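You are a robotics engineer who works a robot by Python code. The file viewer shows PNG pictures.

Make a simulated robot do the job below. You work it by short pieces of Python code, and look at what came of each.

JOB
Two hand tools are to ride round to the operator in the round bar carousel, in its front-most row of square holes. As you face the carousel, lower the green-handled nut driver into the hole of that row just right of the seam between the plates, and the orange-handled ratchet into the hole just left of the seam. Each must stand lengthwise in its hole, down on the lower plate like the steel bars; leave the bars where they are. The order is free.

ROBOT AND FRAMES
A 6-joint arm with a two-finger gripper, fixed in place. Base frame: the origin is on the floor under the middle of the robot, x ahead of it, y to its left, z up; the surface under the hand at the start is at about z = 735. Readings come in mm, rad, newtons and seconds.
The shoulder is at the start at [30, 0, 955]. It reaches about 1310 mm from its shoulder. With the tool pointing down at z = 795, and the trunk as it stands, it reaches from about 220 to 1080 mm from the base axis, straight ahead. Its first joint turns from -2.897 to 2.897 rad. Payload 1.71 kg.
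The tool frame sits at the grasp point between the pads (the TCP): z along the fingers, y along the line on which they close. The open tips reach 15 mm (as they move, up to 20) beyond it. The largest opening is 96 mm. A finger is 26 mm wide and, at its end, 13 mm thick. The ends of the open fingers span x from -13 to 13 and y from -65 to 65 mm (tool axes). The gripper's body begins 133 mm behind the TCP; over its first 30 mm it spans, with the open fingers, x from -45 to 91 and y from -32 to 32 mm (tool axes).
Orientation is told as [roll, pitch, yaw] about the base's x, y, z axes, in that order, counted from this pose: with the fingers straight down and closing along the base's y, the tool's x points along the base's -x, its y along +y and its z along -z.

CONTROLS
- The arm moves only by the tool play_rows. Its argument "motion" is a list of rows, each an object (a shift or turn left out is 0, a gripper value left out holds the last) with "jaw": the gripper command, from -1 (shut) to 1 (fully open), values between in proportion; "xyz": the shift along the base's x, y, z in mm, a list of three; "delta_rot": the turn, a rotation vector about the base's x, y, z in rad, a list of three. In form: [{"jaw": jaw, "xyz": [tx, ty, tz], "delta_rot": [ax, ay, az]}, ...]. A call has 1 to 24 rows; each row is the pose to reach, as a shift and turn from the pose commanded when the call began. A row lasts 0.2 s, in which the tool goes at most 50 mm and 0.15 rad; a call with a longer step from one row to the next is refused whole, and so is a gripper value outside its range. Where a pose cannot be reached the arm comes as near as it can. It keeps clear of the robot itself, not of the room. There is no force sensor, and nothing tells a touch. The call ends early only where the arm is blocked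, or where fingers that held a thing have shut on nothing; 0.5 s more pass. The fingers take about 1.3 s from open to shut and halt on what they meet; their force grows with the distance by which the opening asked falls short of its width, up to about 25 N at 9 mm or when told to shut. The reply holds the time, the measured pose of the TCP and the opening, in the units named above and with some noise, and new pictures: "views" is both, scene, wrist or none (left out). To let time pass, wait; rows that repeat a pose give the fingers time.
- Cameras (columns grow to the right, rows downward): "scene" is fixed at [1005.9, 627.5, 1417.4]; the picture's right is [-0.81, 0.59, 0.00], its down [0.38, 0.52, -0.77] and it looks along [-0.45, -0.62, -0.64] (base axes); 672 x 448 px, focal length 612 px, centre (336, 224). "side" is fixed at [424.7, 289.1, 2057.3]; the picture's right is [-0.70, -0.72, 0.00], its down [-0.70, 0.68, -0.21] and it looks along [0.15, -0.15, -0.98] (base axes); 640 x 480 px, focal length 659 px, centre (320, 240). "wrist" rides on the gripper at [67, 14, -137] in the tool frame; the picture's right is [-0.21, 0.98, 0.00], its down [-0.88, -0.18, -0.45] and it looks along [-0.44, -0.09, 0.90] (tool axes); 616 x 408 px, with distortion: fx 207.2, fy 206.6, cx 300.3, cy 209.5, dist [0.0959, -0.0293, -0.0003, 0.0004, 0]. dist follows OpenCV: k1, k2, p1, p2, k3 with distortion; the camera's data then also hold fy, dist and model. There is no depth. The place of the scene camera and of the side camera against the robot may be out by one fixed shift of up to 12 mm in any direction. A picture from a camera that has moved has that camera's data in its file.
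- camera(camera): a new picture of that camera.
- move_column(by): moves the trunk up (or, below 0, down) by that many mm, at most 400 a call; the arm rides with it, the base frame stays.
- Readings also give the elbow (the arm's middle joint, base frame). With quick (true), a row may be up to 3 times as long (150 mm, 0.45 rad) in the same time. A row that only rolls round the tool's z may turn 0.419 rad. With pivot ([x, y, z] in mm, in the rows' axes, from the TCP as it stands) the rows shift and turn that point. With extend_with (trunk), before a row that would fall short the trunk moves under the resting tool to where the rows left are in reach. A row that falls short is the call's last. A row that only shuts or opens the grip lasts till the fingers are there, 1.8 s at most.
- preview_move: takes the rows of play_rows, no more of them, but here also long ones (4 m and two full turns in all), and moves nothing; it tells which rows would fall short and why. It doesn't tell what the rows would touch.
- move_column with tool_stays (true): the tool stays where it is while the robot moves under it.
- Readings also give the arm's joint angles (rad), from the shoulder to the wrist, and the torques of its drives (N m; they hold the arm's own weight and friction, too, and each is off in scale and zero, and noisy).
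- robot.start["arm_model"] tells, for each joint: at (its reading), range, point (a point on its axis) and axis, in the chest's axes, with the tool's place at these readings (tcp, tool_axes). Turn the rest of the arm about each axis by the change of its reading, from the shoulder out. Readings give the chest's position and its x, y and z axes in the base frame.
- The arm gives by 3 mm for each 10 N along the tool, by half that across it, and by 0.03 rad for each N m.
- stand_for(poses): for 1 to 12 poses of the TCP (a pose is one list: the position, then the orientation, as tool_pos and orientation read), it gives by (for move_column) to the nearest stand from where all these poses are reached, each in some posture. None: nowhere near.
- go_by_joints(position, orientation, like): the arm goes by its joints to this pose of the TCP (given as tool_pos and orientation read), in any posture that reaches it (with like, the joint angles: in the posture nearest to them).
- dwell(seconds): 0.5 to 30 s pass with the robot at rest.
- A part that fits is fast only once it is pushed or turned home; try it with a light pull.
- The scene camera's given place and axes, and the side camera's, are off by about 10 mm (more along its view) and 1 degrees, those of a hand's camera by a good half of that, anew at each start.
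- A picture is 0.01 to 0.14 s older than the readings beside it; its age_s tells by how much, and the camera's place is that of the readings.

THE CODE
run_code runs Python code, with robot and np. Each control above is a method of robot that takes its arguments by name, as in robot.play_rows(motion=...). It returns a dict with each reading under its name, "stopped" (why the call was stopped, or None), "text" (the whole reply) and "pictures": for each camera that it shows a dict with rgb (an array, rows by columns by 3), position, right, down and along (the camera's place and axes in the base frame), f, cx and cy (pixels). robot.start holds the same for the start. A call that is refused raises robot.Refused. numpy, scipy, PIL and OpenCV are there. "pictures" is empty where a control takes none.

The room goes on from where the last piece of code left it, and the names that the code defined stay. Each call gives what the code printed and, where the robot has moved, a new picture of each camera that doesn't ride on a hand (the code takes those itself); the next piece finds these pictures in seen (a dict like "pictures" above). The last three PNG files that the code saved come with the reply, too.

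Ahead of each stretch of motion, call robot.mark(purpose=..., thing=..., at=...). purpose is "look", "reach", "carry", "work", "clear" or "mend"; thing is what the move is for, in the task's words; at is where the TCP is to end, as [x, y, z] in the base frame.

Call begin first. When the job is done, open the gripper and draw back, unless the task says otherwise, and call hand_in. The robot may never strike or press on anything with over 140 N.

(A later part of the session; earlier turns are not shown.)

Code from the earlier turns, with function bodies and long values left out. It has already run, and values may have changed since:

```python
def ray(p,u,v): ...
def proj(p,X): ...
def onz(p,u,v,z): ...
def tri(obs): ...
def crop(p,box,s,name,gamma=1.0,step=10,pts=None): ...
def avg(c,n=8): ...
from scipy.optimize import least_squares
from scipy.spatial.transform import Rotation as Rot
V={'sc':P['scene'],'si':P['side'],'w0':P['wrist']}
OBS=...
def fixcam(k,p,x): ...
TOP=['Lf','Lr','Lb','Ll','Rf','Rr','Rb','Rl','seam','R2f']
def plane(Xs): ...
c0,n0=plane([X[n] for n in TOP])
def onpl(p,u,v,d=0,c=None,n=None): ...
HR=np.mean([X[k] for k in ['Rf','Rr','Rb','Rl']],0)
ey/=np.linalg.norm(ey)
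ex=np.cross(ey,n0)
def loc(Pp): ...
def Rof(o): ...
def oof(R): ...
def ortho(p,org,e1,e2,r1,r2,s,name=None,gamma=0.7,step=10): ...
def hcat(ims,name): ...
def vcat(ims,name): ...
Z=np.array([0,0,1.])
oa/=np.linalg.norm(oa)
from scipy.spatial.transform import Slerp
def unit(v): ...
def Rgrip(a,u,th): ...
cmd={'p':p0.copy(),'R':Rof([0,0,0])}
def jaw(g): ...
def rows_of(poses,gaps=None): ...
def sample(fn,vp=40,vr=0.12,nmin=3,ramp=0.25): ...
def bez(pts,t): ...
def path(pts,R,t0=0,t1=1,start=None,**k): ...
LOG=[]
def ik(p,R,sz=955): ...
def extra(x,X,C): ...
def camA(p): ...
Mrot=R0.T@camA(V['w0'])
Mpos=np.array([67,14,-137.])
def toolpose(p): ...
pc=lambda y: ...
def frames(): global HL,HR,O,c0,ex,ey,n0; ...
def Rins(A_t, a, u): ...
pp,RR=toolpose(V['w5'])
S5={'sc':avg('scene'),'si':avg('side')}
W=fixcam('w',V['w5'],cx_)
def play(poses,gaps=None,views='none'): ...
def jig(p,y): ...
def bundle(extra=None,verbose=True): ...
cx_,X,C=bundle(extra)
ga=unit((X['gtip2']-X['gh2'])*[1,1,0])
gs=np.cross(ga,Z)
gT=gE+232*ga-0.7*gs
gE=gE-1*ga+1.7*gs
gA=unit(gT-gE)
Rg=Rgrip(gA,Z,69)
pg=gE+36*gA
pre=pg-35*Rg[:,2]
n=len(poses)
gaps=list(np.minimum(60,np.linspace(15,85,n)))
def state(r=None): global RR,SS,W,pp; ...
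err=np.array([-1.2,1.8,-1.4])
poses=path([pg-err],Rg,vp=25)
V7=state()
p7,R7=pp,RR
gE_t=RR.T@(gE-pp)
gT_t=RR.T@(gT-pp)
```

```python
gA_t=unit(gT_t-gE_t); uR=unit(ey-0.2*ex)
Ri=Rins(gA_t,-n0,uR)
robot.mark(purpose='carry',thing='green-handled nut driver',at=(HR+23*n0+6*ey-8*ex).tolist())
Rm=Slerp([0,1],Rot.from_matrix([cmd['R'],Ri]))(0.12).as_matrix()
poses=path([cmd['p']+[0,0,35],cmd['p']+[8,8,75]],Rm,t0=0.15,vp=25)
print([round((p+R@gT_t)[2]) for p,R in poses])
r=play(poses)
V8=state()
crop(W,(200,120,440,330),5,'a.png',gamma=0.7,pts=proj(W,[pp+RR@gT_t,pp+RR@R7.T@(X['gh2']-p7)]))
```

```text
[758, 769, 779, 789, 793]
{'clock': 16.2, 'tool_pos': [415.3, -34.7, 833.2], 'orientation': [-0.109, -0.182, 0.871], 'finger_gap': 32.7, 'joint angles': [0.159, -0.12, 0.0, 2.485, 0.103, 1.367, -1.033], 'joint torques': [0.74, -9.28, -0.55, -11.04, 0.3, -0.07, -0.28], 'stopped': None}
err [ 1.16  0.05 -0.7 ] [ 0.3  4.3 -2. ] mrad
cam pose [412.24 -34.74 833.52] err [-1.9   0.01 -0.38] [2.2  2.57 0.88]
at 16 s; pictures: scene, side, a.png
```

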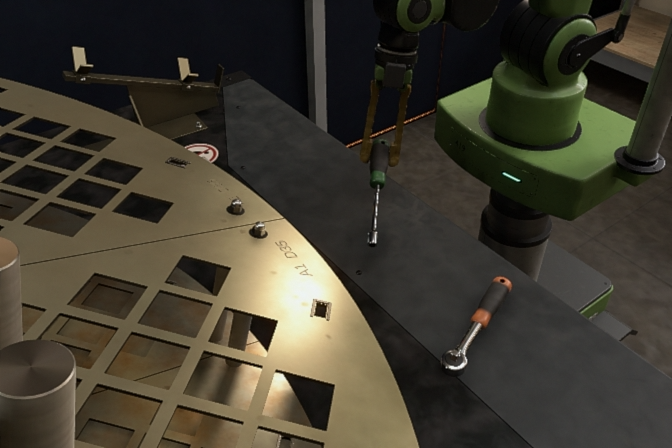

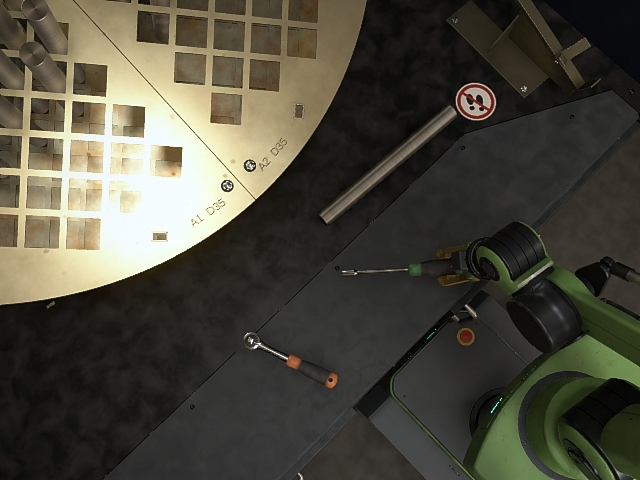

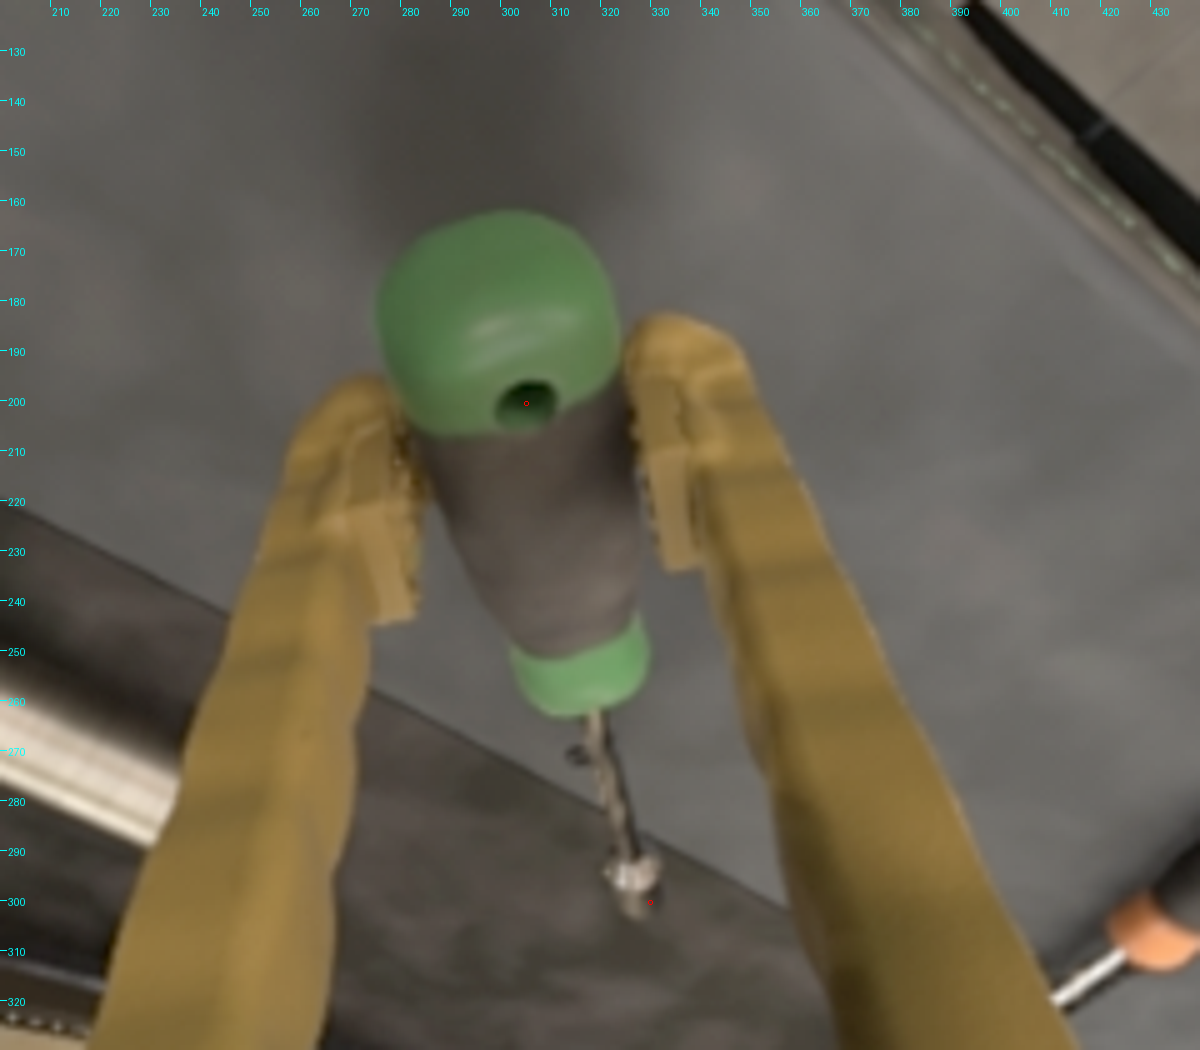

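```python
gT_t[1]=-3.0; gA_t=unit(gT_t-gE_t); Ri=Rins(gA_t,-n0,uR)
phi=HR+30*n0-Ri@gT_t
poses=path([cmd['p']+[50,30,260],phi+[-190,-40,50],phi],Ri,t1=0.85,vp=42)
t=robot.preview_move(motion=rows_of(poses))['text']; print(len(poses),t)
L=np.array([loc(p+R@gT_t) for p,R in poses]); print(np.c_[L,[ik(p,R) for p,R in poses]])
assert 'every row' in t and (L[L[:,0]>-200][:,2]>25).all()
r=play(poses)
V['w9']=state(); S9=SS
pts=[pp+RR@gT_t,pp+RR@gE_t]
crop(W,(130,130,500,400),4,'a.png',gamma=0.9,pts=proj(W,pts+[X[k] for k in TOP]))
crop(SS['sc'],(90,0,250,230),5,'b.png',gamma=0.7,pts=proj(C['sc'],pts))
crop(SS['si'],(100,20,300,180),6,'c.png',gamma=1,pts=proj(C['si'],pts))
```

```text
21 every row is in reach
[[-363.58  -44.49 -107.48    0.15    0.09    1.38   -1.02]
 [-360.54  -43.07 -100.58    0.12    0.06    1.38   -1.01]
 [-355.25  -40.88  -89.27    0.09    0.02    1.38   -0.99]
 [-347.37  -38.17  -73.86    0.04   -0.05    1.39   -0.95]
 [-336.38  -35.38  -54.81   -0.03   -0.14    1.4    -0.92]
 [-322.31  -33.17  -33.83   -0.1    -0.23    1.43   -0.88]
 [-306.58  -32.17  -14.04   -0.17   -0.33    1.47   -0.86]
 [-289.07  -32.5     4.28   -0.23   -0.43    1.51   -0.85]
 [-269.58  -34.29   20.94   -0.28   -0.52    1.56   -0.85]
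 [-247.88  -37.64   35.68   -0.33   -0.62    1.61   -0.87]
 [-224.44  -42.48   47.82   -0.37   -0.72    1.65   -0.91]
 [-199.58  -48.65   57.08   -0.4    -0.82    1.69   -0.95]
 [-173.33  -56.     63.34   -0.42   -0.93    1.72   -1.01]
 [-145.73  -64.36   66.48   -0.44   -1.03    1.73   -1.08]
 [-116.85  -73.56   66.36   -0.45   -1.13    1.74   -1.15]
 [ -86.96  -83.34   62.84   -0.45   -1.24    1.73   -1.22]
 [ -56.18  -81.6    55.56   -0.44   -1.27    1.72   -1.25]
 [ -30.88  -75.39   46.12   -0.44   -1.27    1.71   -1.25]
 [ -13.48  -71.18   37.68   -0.43   -1.27    1.71   -1.25]
 [  -3.33  -68.76   32.     -0.43   -1.27    1.71   -1.25]
 [  -0.    -67.96   30.01   -0.43   -1.27    1.7    -1.25]]
{'clock': 21.5, 'tool_pos': [799.1, 89.7, 1218.8], 'orientation': [-0.743, 1.163, 1.071], 'finger_gap': 32.7, 'joint angles': [-0.442, 0.421, 0.0, 1.803, -1.278, 1.712, -1.229], 'joint torques': [0.96, -32.67, -0.45, -15.73, -1.51, 0.39, -0.33], 'stopped': None}
err [-0.48  1.53 -1.07] [ 2.  -4.9 -2.5] mrad
cam pose [ 797.52   89.98 1218.79] err [-2.06  1.82 -1.08] [ 1.79 -3.86  0.68]
at 22 s; pictures: scene, side, a.png, b.png, c.png
```

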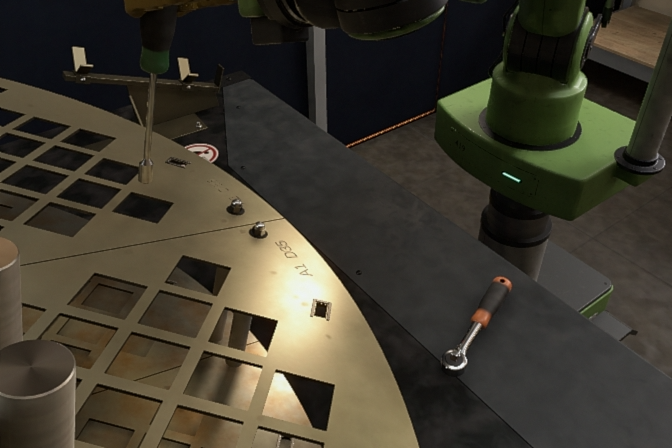

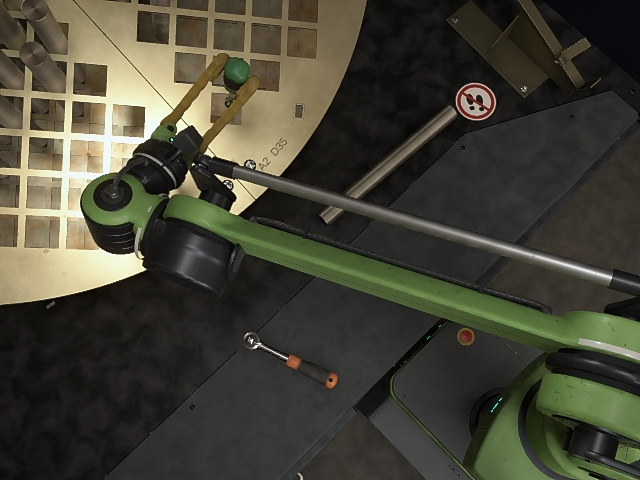

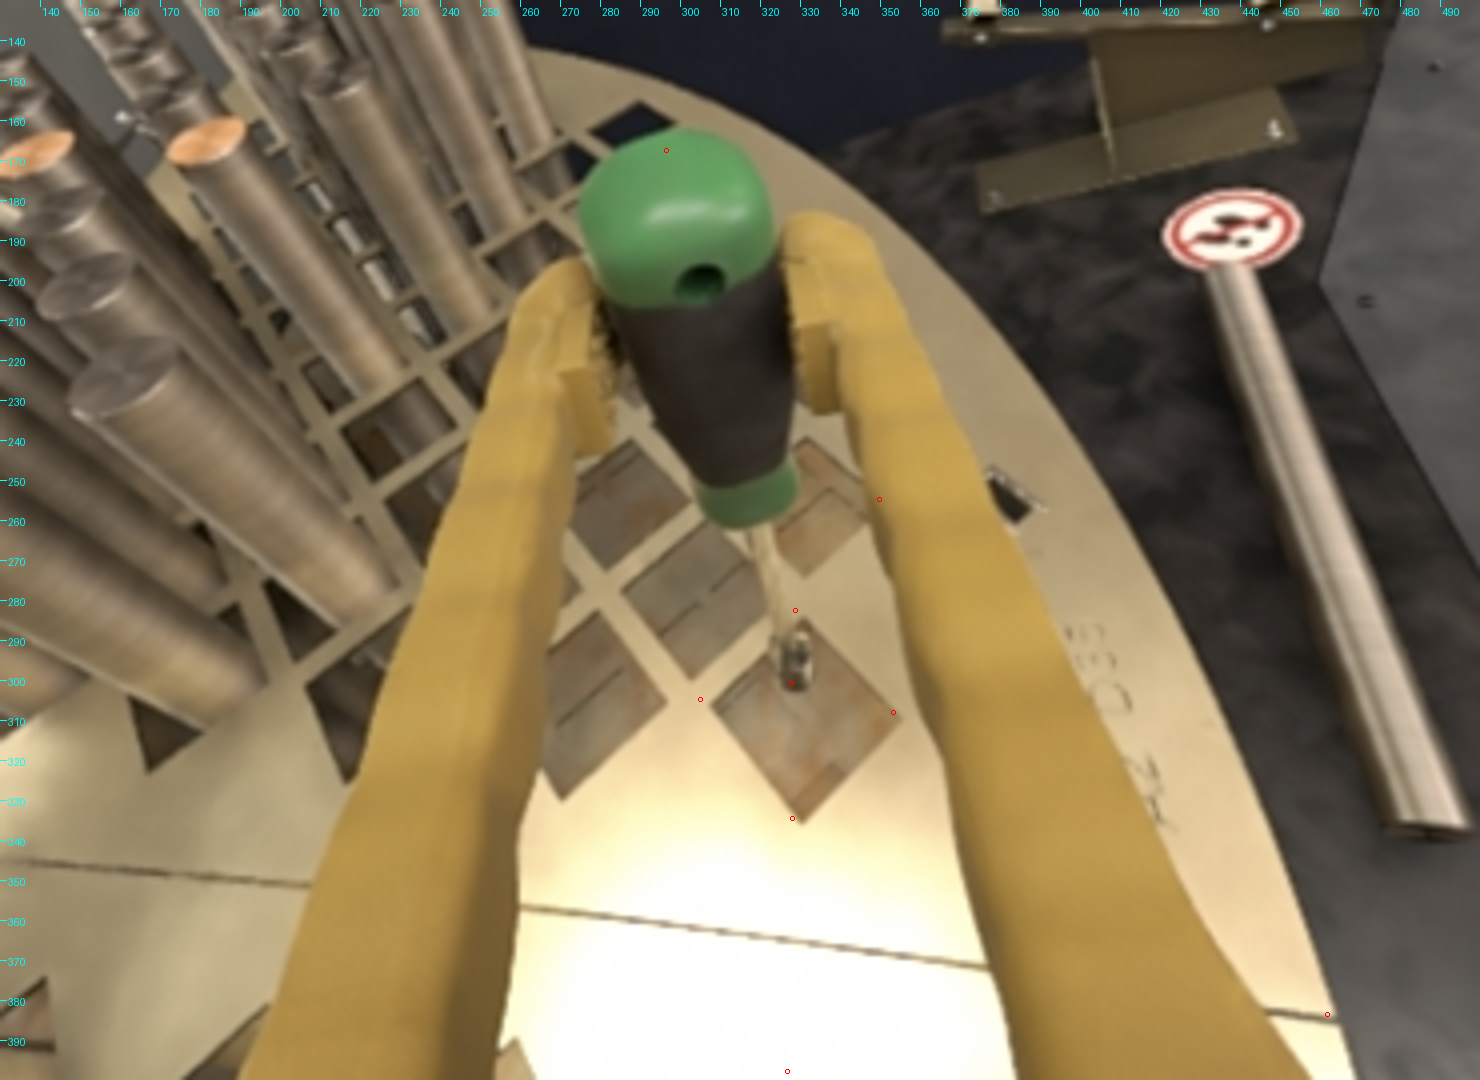

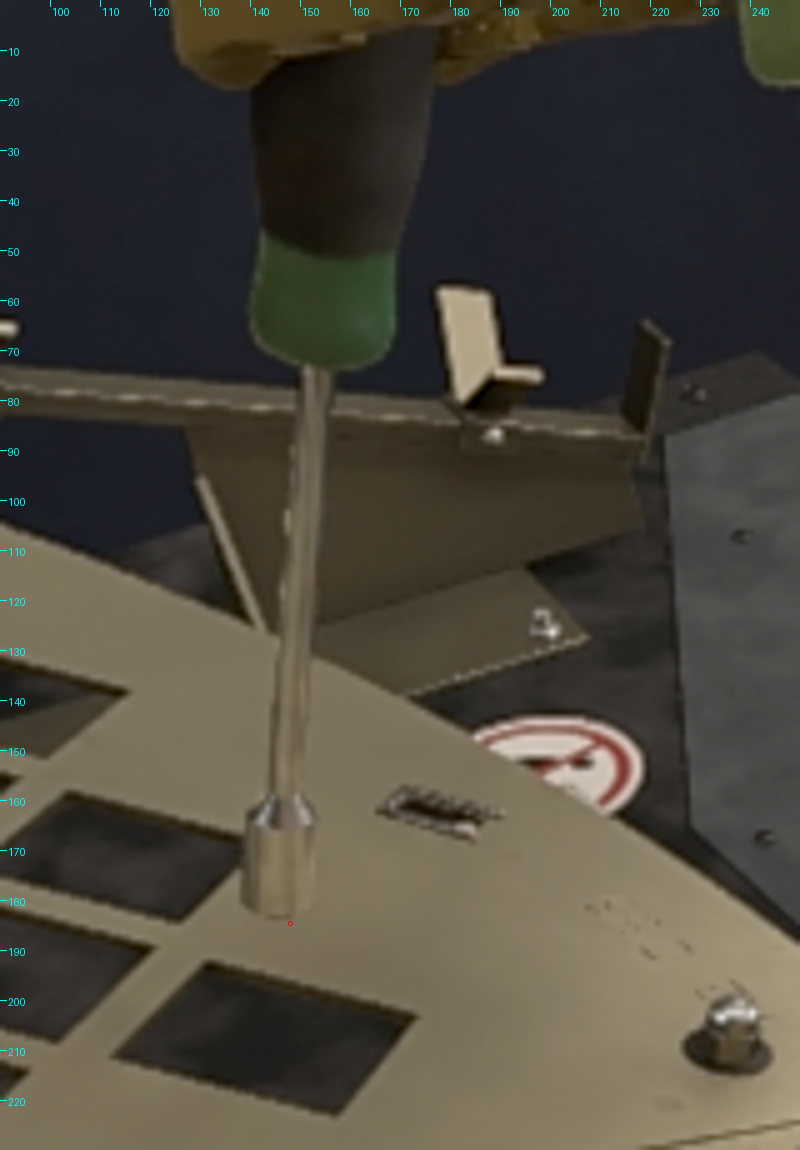

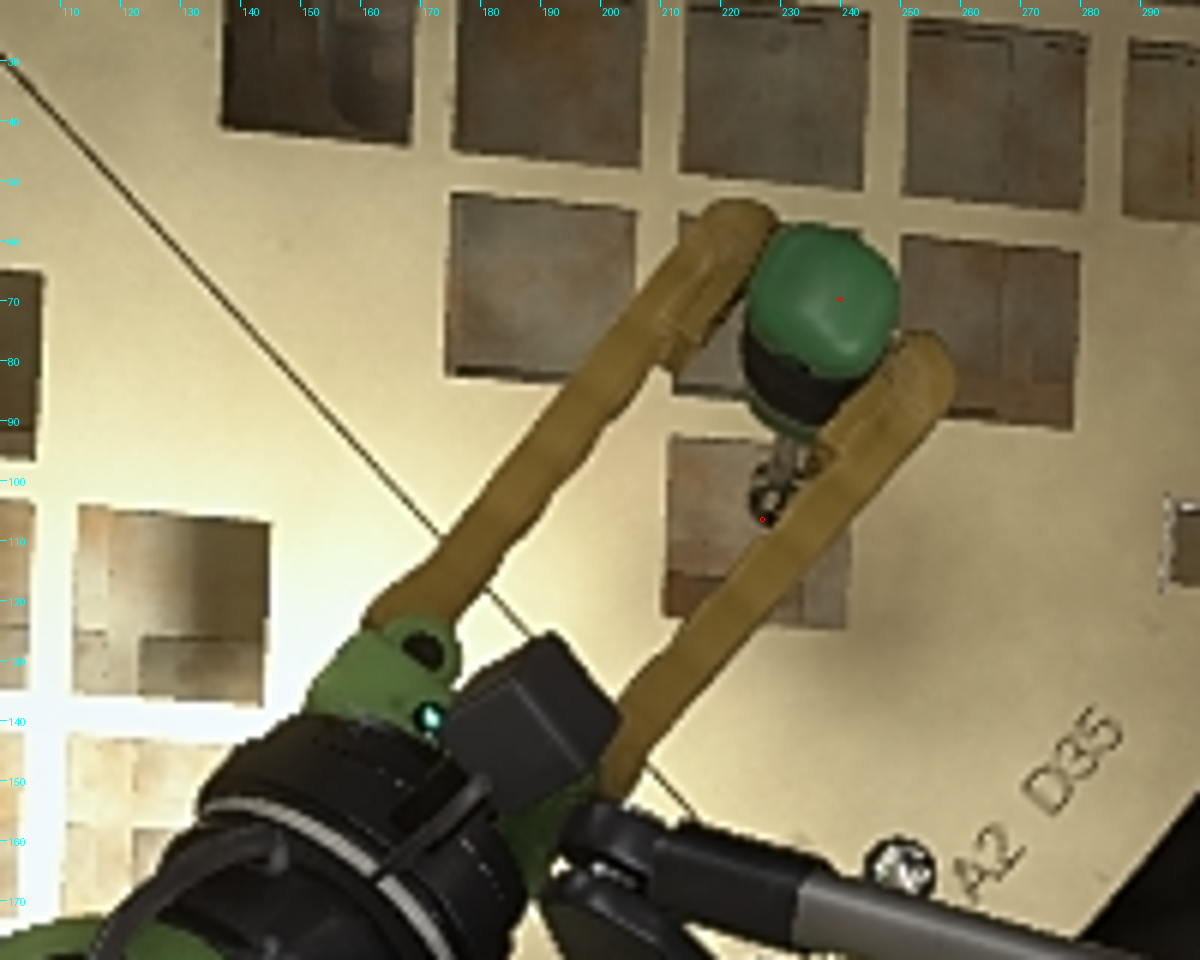

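```python
for k,uv in dict(Rf=(355.7,309.4),Rr=(331,283.6),Rb=(307.5,306.3),Rl=(330.3,336),seam=(464.5,385.5),sqR=(382.5,254.3),s3=(471.3,205.3),s4=(488.5,146.5),c1=(454.8,165),c2=(375.5,183),c3=(459.3,201),b1=(447,135.7),b2=(375.3,139.2)).items(): OBS[k]['w9']=uv
OBS['tip9']={'sc':(145.3,179.8),'si':(228.3,104),'w9':(328.3,299.6)}
OBS['knob9']={'si':(237.3,70),'w9':(299.3,184.5)}
V['w7']=V7; OBS['gh2']['w7']=(305.3,200.8)
p9,R9=pp.copy(),RR.copy()
def tp_of(Ck,x):
    A=np.stack([Ck['right'],Ck['down'],Ck['along']],1)@Rot.from_rotvec(x[15:18]).as_matrix().T
    R=A@Mrot.T; return Ck['position']-A@x[12:15]-R@Mpos,R
def extra2(x,X,C):
    a,A=tp_of(C['w9'],x); b,B=tp_of(C['w7'],x)
    t9=A.T@(X['tip9']-a); t7=B.T@(X['gtip2']-b); k9=A.T@(X['knob9']-a)
    return np.r_[extra(x,X,C),(t9-t7)[[0,2]]/1.0,k9[1]/0.8,(a-np.array(LOG[-1]['tool_pos']))/1.0]
cx_,X,C=bundle(extra2); frames()
a,A=tp_of(C['w9'],cx_); print('tcp',a,a-cmd['p'],loc(a))
for k in ['tip9','knob9']: print(k,loc(X[k])-loc(HR),A.T@(X[k]-a))
for k in ['p1r','p1b','p1l','p2r','Rf','Rr','Rb','Rl']: print(k,loc(X[k])-loc(HR))
```

```text
cams [ 0.6  0.2 -1.2  0.2  0.5  0.9 -0.2 -0.1  0.9  0.4  0.6 -0.2 -1.2 -0.5  0.3  1.   0.3  0.1  0.1  0.9 -0.2 -0.  -0.  -1.  -0.1  0.9  0.1 -1.  -1.3  0.4  0.
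  0.1  0.3  0.3  0.   0.1 -0.1 -0.1 -0.4  0.   1.4 -0.7  0.   0.3 -0.1  0.2 -0.7 -0.2 -0.2 -0.  -0.2  0.6 -0.   0.5  0.3  0.1  0.   0.6  0.3  0.2  0.4 -0.5
 -0. ]
Lf [828.8  217.06 989.69] sd [1.  0.8 0.9] {'si': 0.3, 'sc': 0.2, 'w0': 0.0}
Lr [863.66 180.88 999.81] sd [1.  0.9 0.9] {'si': 0.1, 'sc': 0.1, 'w0': 0.1}
Lb [ 897.96  216.98 1010.24] sd [1.1 1.  1. ] {'si': 0.2, 'sc': 0.1}
Ll [863.14 253.05 999.94] sd [1.1 0.9 0.9] {'si': 0.1, 'sc': 0.2, 'w0': 0.1}
Rf [828.69  81.17 989.1 ] sd [0.9 0.8 1. ] {'si': 0.1, 'sc': 0.3, 'w9': 0.2}
Rr [863.58  44.84 999.33] sd [0.9 0.9 1. ] {'si': 0.1, 'sc': 0.3, 'w9': 0.3}
Rb [ 898.13   81.76 1009.87] sd [1.  0.9 1. ] {'si': 0.3, 'sc': 0.1, 'w9': 0.1}
Rl [863.35 117.96 999.75] sd [1.  0.8 1. ] {'si': 0.2, 'sc': 0.3, 'w9': 0.3}
seam [722.51 149.49 958.02] sd [0.8 0.6 0.9] {'si': 0.2, 'sc': 0.2, 'w0': 0.1, 'w9': 0.1}
wa1 [769.65 169.19 973.72] sd [0.9 0.7 0.9] {'si': 0.1, 'sc': 0.1, 'w0': 0.1}
sqR [782.17 -11.17 976.55] sd [0.9 0.8 1. ] {'si': 0.2, 'sc': 0.5, 'w0': 0.0, 'w9': 1.5}
R2f [829.24  -7.05 989.19] sd [0.9 0.9 1. ] {'si': 0.7, 'sc': 0.2, 'w0': 0.2}
gh [512.4  -83.3  764.49] sd [0.8 0.9 0.9] {'si': 0.1, 'sc': 0.2, 'w0': 0.3, 'w1': 0.1, 'w2': 0.1}
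oh [415.63 263.15 758.8 ] sd [1.1 0.9 1.1] {'si': 0.2, 'sc': 0.0, 'w0': 0.3, 'w1': 0.9, 'w5': 0.3}
s1 [564.02  99.17 734.63] sd [0.9 0.8 1. ] {'si': 0.2, 'sc': 0.1, 'w0': 0.1, 'w1': 0.3, 'w2': 0.2}
s2 [564.11 489.62 735.19] sd [1.4 1.5 1.2] {'si': 0.3, 'w0': 0.2}
s3 [ 564.35 -270.98  735.11] sd [0.9 1.5 1.3] {'sc': 0.2, 'w0': 0.0, 'w9': 0.2}
s4 [ 450.67 -489.58  734.76] sd [1.2 2.3 1.3] {'si': 0.1, 'sc': 0.3, 'w0': 0.0, 'w9': 0.5}
s5 [ 398.94 -626.81  734.45] sd [1.5 3.  2.1] {'si': 0.1, 'sc': 0.1}
c1 [ 549.44 -447.82  736.3 ] sd [1.1 2.2 1.7] {'si': 0.4, 'sc': 0.2, 'w0': 0.2, 'w9': 0.4}
c2 [ 792.15 -458.73  739.44] sd [1.5 2.7 2.4] {'si': 0.1, 'w0': 0.1, 'w9': 0.3}
c3 [ 582.96 -296.59  733.27] sd [1.  1.7 1.7] {'sc': 0.4, 'w0': 0.3, 'w9': 0.3}
c4 [ 431.01 -599.24  733.03] sd [1.5 2.9 2.1] {'si': 0.2, 'sc': 0.2}
b1 [ 550.46 -514.51  806.57] sd [1.2 2.4 1.6] {'si': 0.2, 'sc': 0.2, 'w0': 0.2, 'w9': 0.4}
b2 [ 755.77 -525.22  881.63] sd [1.3 2.5 1.5] {'sc': 0.2, 'w0': 0.2, 'w9': 0.1}
gneck [544.31   1.9  751.32] sd [0.9 0.9 1.3] {'si': 0.9, 'sc': 0.3, 'w0': 0.3}
gtip [586.52 121.89 745.27] sd [0.9 0.8 1.2] {'si': 0.1, 'sc': 0.4, 'w0': 0.3}
p3r [ 917.59 -131.48  812.29] sd [2.1 1.2 1.3] {'w0': 0.5, 'w1': 0.2}
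p3b [954.41 -95.96 821.36] sd [2.2 1.2 1.3] {'w0': 0.3, 'w1': 0.1}
p3l [920.22 -60.23 811.25] sd [2.1 1.1 1.3] {'w0': 0.5, 'w1': 0.2}
p2r [918.98 -43.01 811.35] sd [1.2 1.1 1.1] {'w0': 0.1, 'w1': 0.1, 'sc': 0.3, 'w5': 0.2}
p2l [919.07  28.5  811.35] sd [2.  1.1 1.4] {'w0': 0.3, 'w1': 0.0, 'w5': 0.2}
p1r [917.74  44.88 812.44] sd [1.4 1.  1.2] {'w0': 0.2, 'w1': 0.3, 'si': 0.0, 'w5': 0.5}
lsqR [838.48 -10.64 788.21] sd [1.7 1.1 1.3] {'w0': 0.3, 'w1': 0.2}
lsqL [837.19 308.73 787.85] sd [2.4 1.9 1.9] {'w0': 0.5, 'w1': 0.8}
gh2 [389.54 -54.44 765.26] sd [0.9 0.9 1.1] {'sc': 0.2, 'si': 0.2, 'w5': 0.3, 'w6': 0.1, 'w7': 0.1}
gneck2 [454.03   6.99 746.58] sd [1.1 1.1 1.5] {'sc': 0.2, 'si': 0.2}
gtip2 [545.92  96.76 745.1 ] sd [0.9 0.8 1.2] {'sc': 0.3, 'si': 0.2, 'w5': 0.6}
p1b [954.03  82.3  821.44] sd [3.  1.8 1.5] {'w1': 0.1, 'w5': 0.1}
p1l [918.83 118.1  811.41] sd [2.9 2.  1.6] {'w1': 0.2, 'w5': 0.3}
tip9 [ 854.33   80.95 1032.27] sd [0.9 0.9 1.1] {'sc': 0.4, 'si': 0.6, 'w9': 0.5}
knob9 [ 793.01   83.3  1241.78] sd [1.  1.2 1.6] {'si': 0.0, 'w9': 0.0}
top [845.91 133.61 994.49] [-0.2841, -0.003, 0.9588] 16.507983757851605
tcp [ 797.98   90.04 1219.15] [-1.59  1.87 -0.72] [ -0.35 -58.49 229.15]
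tip9 [ 0.58 -0.38 33.99] [-178.98   -1.47   78.39]
knob9 [  1.32   2.62 252.29] [24.07 -0.04 -1.81]
p1r [  -1.07  -37.13 -194.69]
p1b [  36.26    0.3  -196.47]
p1l [  -0.36   36.08 -196.2 ]
p2r [  -0.14 -125.03 -195.82]
Rf [-36.28  -0.28  -0.11]
Rr [  0.11 -36.59  -0.1 ]
Rb [36.2   0.35  0.07]
Rl [-0.04 36.52  0.15]
at 22 s; pictures: none, as the robot has not moved
```

```python
LOG9=LOG[-1]
def extra2(x,X,C):
    a,A=tp_of(C['w9'],x); b,B=tp_of(C['w7'],x)
    t9=A.T@(X['tip9']-a); t7=B.T@(X['gtip2']-b); k9=A.T@(X['knob9']-a)
    return np.r_[extra(x,X,C),(t9-t7)[[0,2]]/1.0,k9[1]/0.8,(a-np.array(LOG9['tool_pos']))/1.0]
err=a-cmd['p']
ax=unit(X['tip9']-X['knob9']); dR=Rot.from_rotvec(np.cross(ax,-n0)).as_matrix()
kn=dR@(X['knob9']-a); lat=kn-n0*(kn@n0)
goal=HR-5.5*ex-lat+21.5*n0
mid=HR-3*ex-lat+110*n0
poses=path([mid-err,goal-err],dR@cmd['R'],t1=0.5,vp=26,ramp=0.3)
t=robot.preview_move(motion=rows_of(poses))['text']; print(len(poses),t,goal); assert 'every row' in t
r=play(poses)
V['w10']=state(); S10=SS; print(loc(pp)-loc(HR))
crop(W,(130,100,500,370),4,'a.png',gamma=0.9,pts=proj(W,[X[k] for k in TOP]))
crop(SS['sc'],(90,130,330,290),6,'b.png',gamma=0.7)
crop(SS['si'],(150,60,290,180),8,'c.png',gamma=1)
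```

```text
12 every row is in reach [ 850.53   88.36 1018.13]
{'clock': 24.3, 'tool_pos': [851.9, 87.6, 1018.2], 'orientation': [-0.729, 1.157, 1.086], 'finger_gap': 32.7, 'joint angles': [-0.408, 0.667, 0.0, 2.121, -1.269, 1.679, -1.236], 'joint torques': [0.73, -38.68, -0.23, -14.91, -1.36, 0.17, -0.27], 'stopped': None}
err [-0.22  1.11 -0.66] [-3.2  0.6 -4.2] mrad
cam pose [ 849.57   87.44 1017.23] err [-2.55  0.95 -1.62] [-1.65  2.66 -1.58]
[-8.26  6.07 20.91]
at 24 s; pictures: scene, side, a.png, b.png, c.png
```

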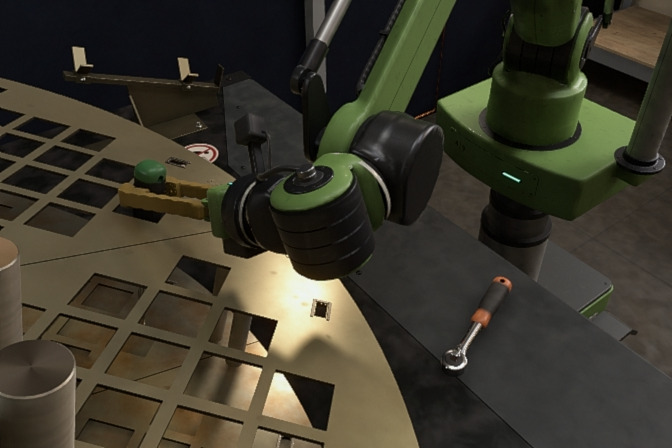

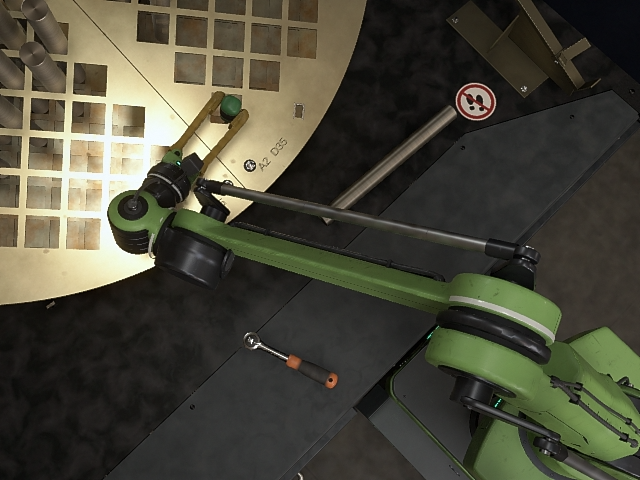

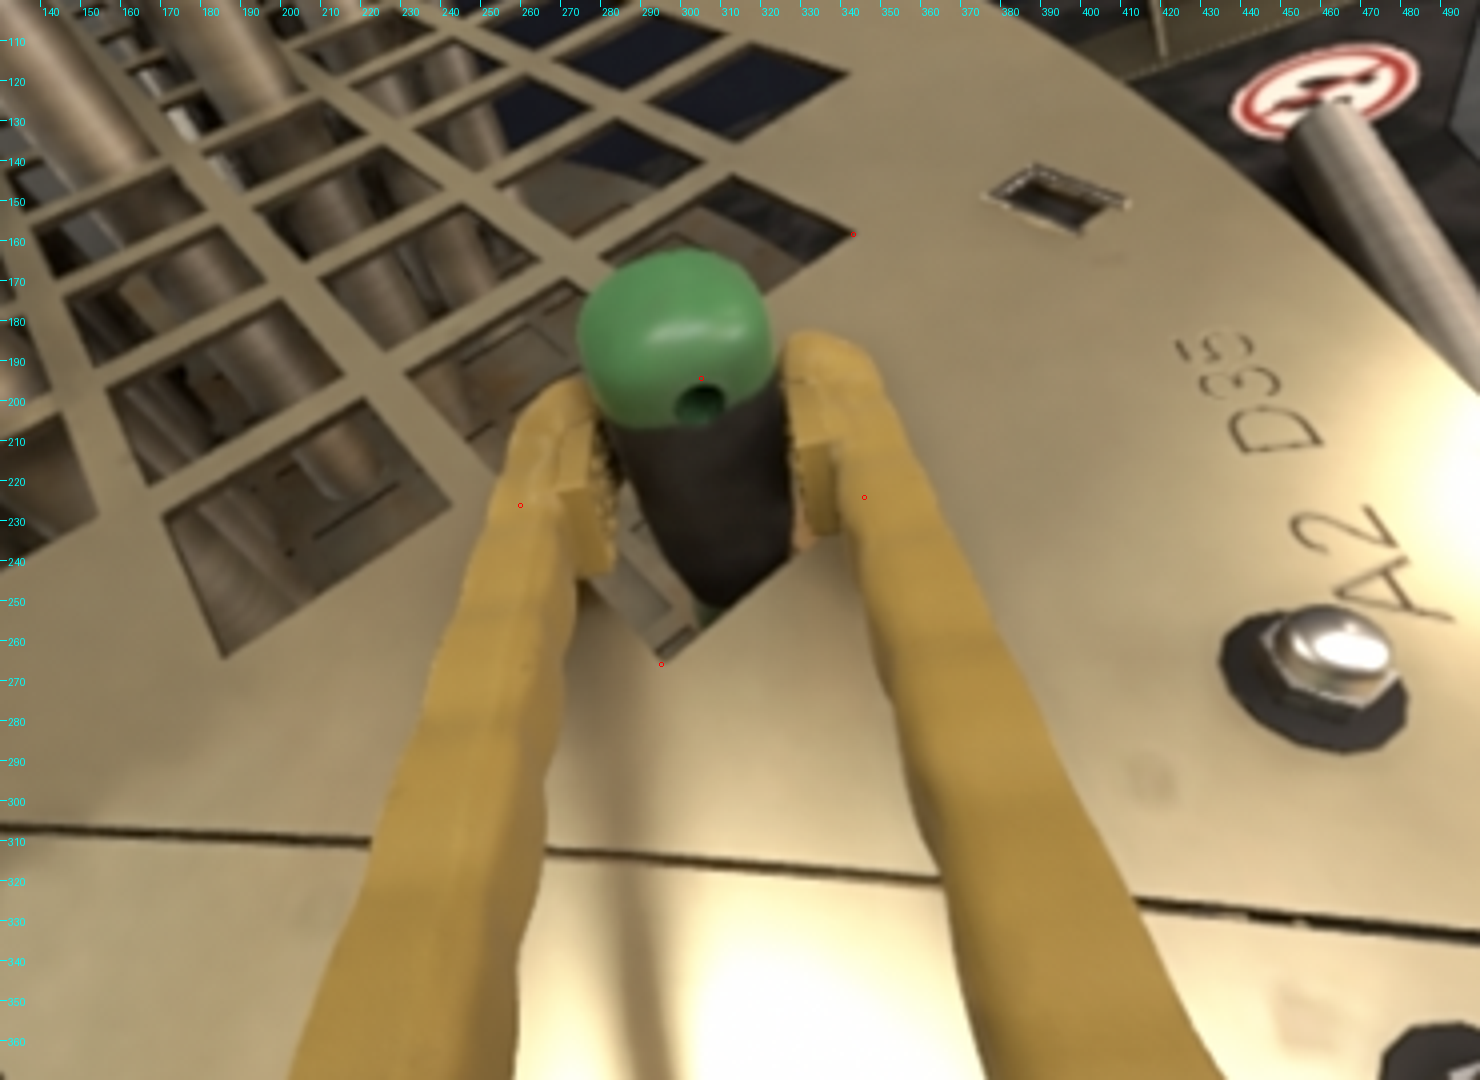

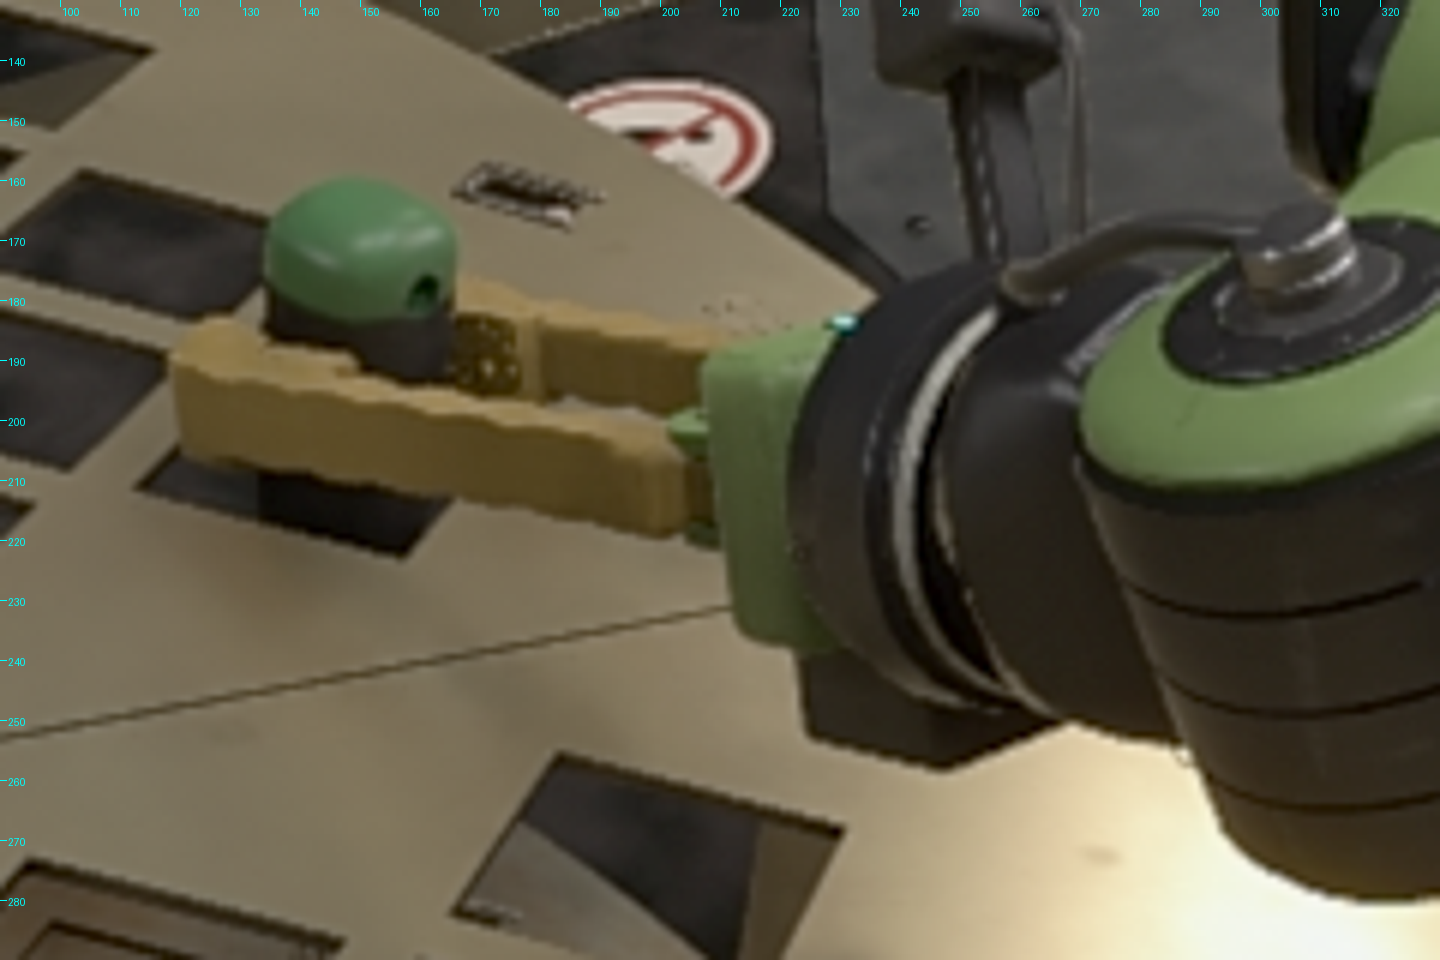

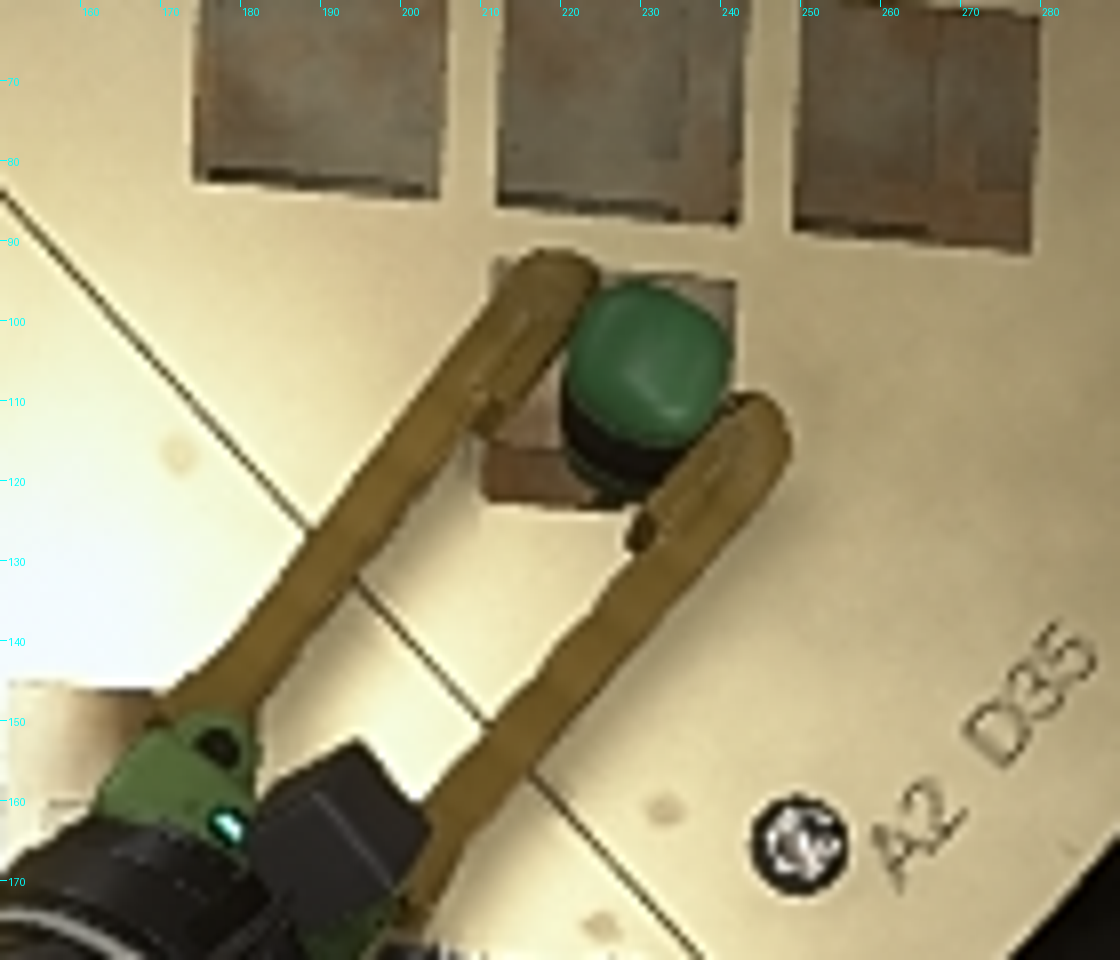

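```python
r=robot.play_rows(motion=[{'jaw':jaw(29)},{'jaw':jaw(33)}]); print(r['clock'],r['finger_gap'],r['stopped'])
state()
crop(W,(200,130,440,300),5,'a.png',gamma=0.8)
crop(SS['sc'],(90,130,250,250),7,'b.png',gamma=0.7)
```

```text
25.3 33.1 None
cam pose [ 850.54   88.   1019.68] err [-1.58  1.51  0.82] [-0.49  6.53 -4.13]
at 25 s; pictures: scene, side, a.png, b.png
```

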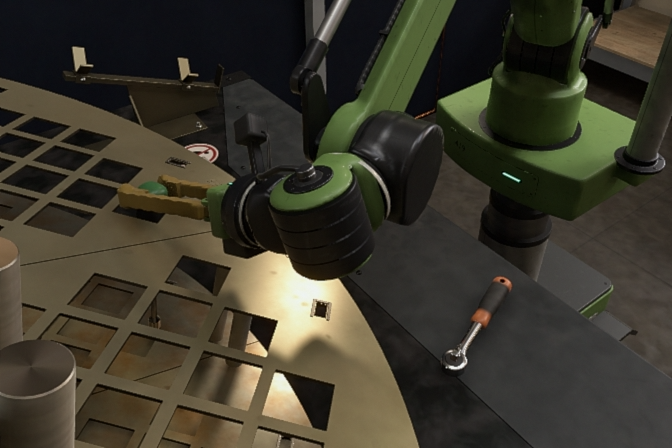

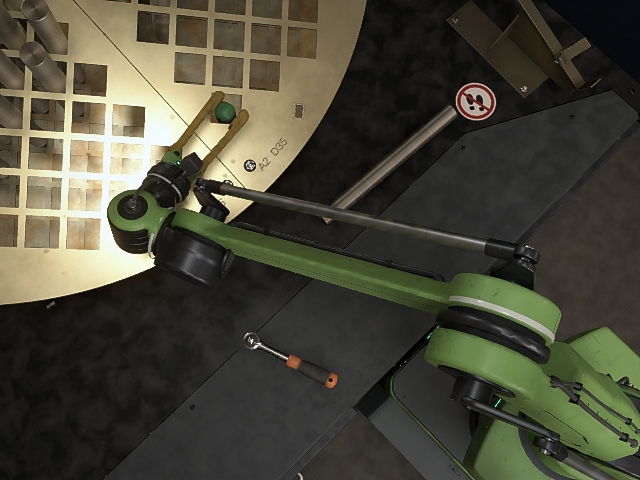

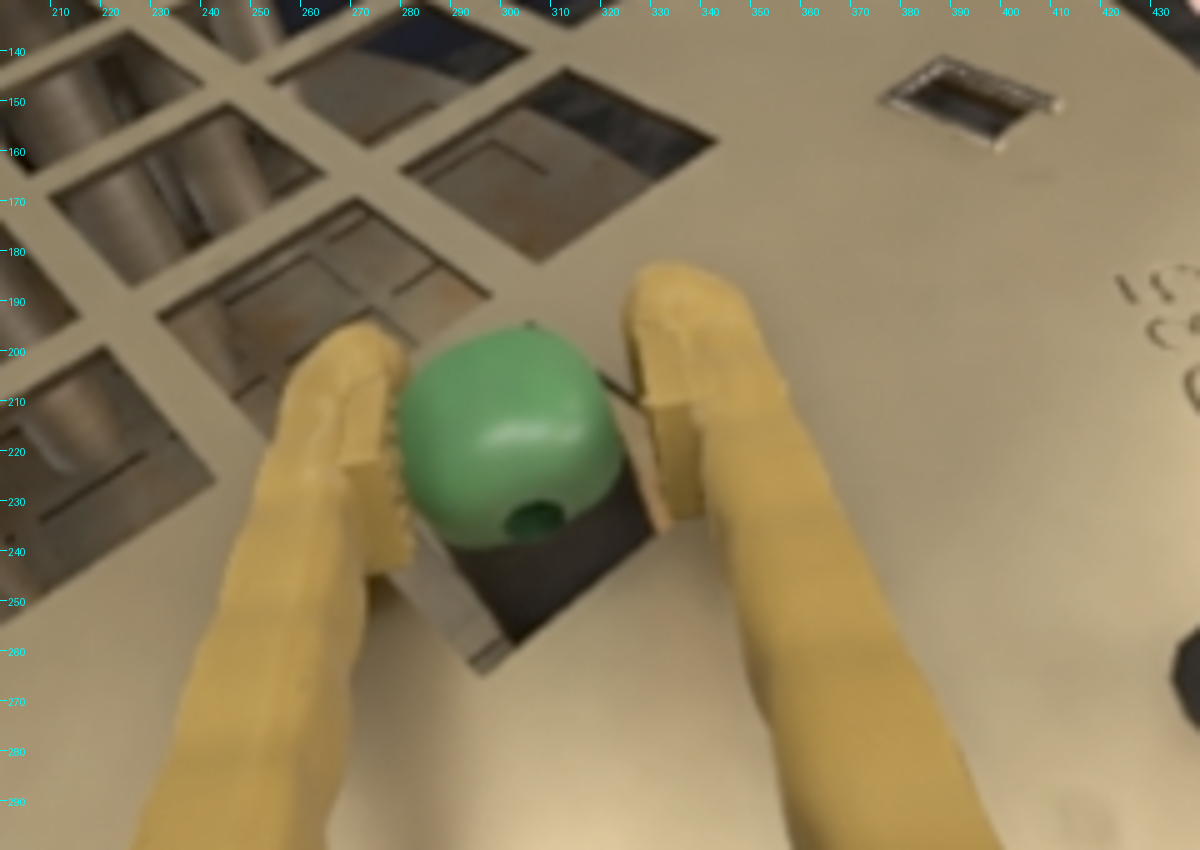

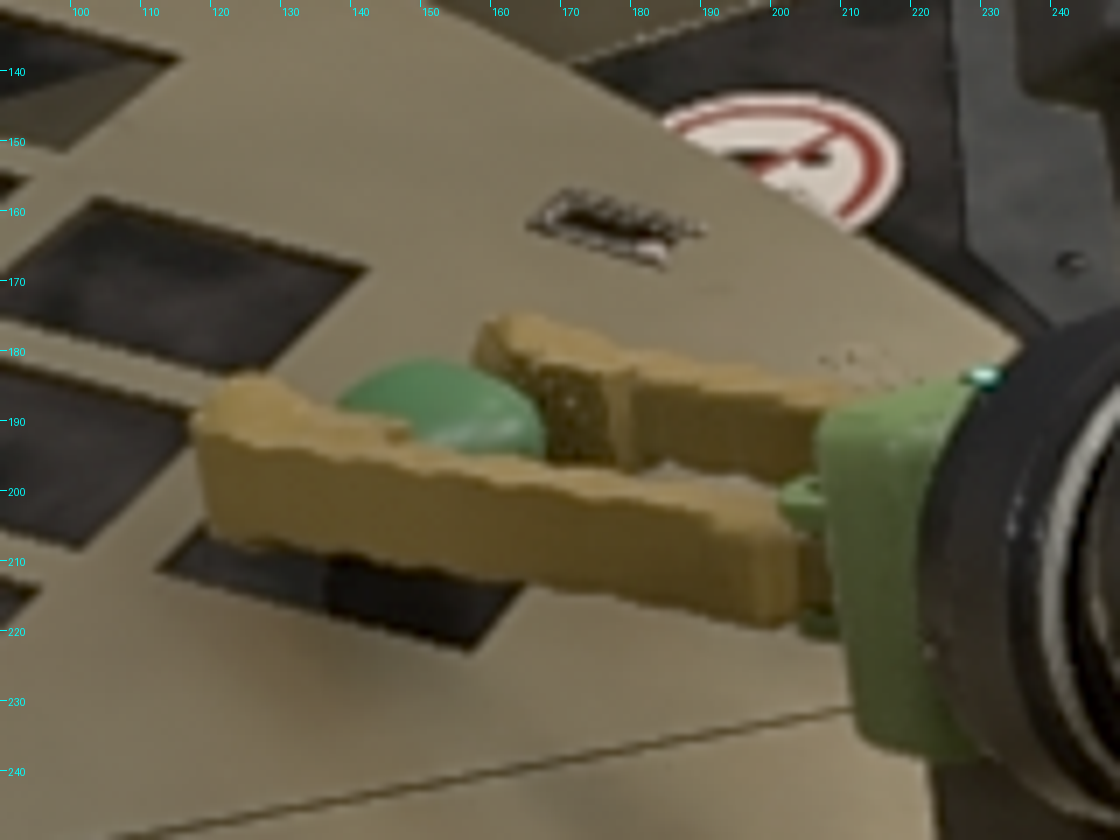

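```python
h,e=tri([(W,302.3,217),(C['si'],225.3,112.3)]); print('knob',loc(h)-loc(HR),e)
pk=[HR-196*n0+36.3*v for v in (ex,ey,-ex,-ey)]
crop(SS['sc'],(110,280,220,380),9,'a.png',gamma=0.6,pts=proj(C['sc'],pk))
crop(SS['si'],(190,80,270,150),10,'b.png',gamma=1)
oa=unit(X['oh']*0+oa); oE=X['oh']-14.5*oa; oE[2]=746.5
vcat([ortho(p,oE,oa,np.cross(oa,Z),(-15,225),(-30,30),6) for p in [SS['si'],C['w0'],SS['sc']]],'c.png')
```

```text
knob [-5.23 10.44 24.81] [0.8, 0.8]
at 25 s; pictures: a.png, b.png, c.png
```

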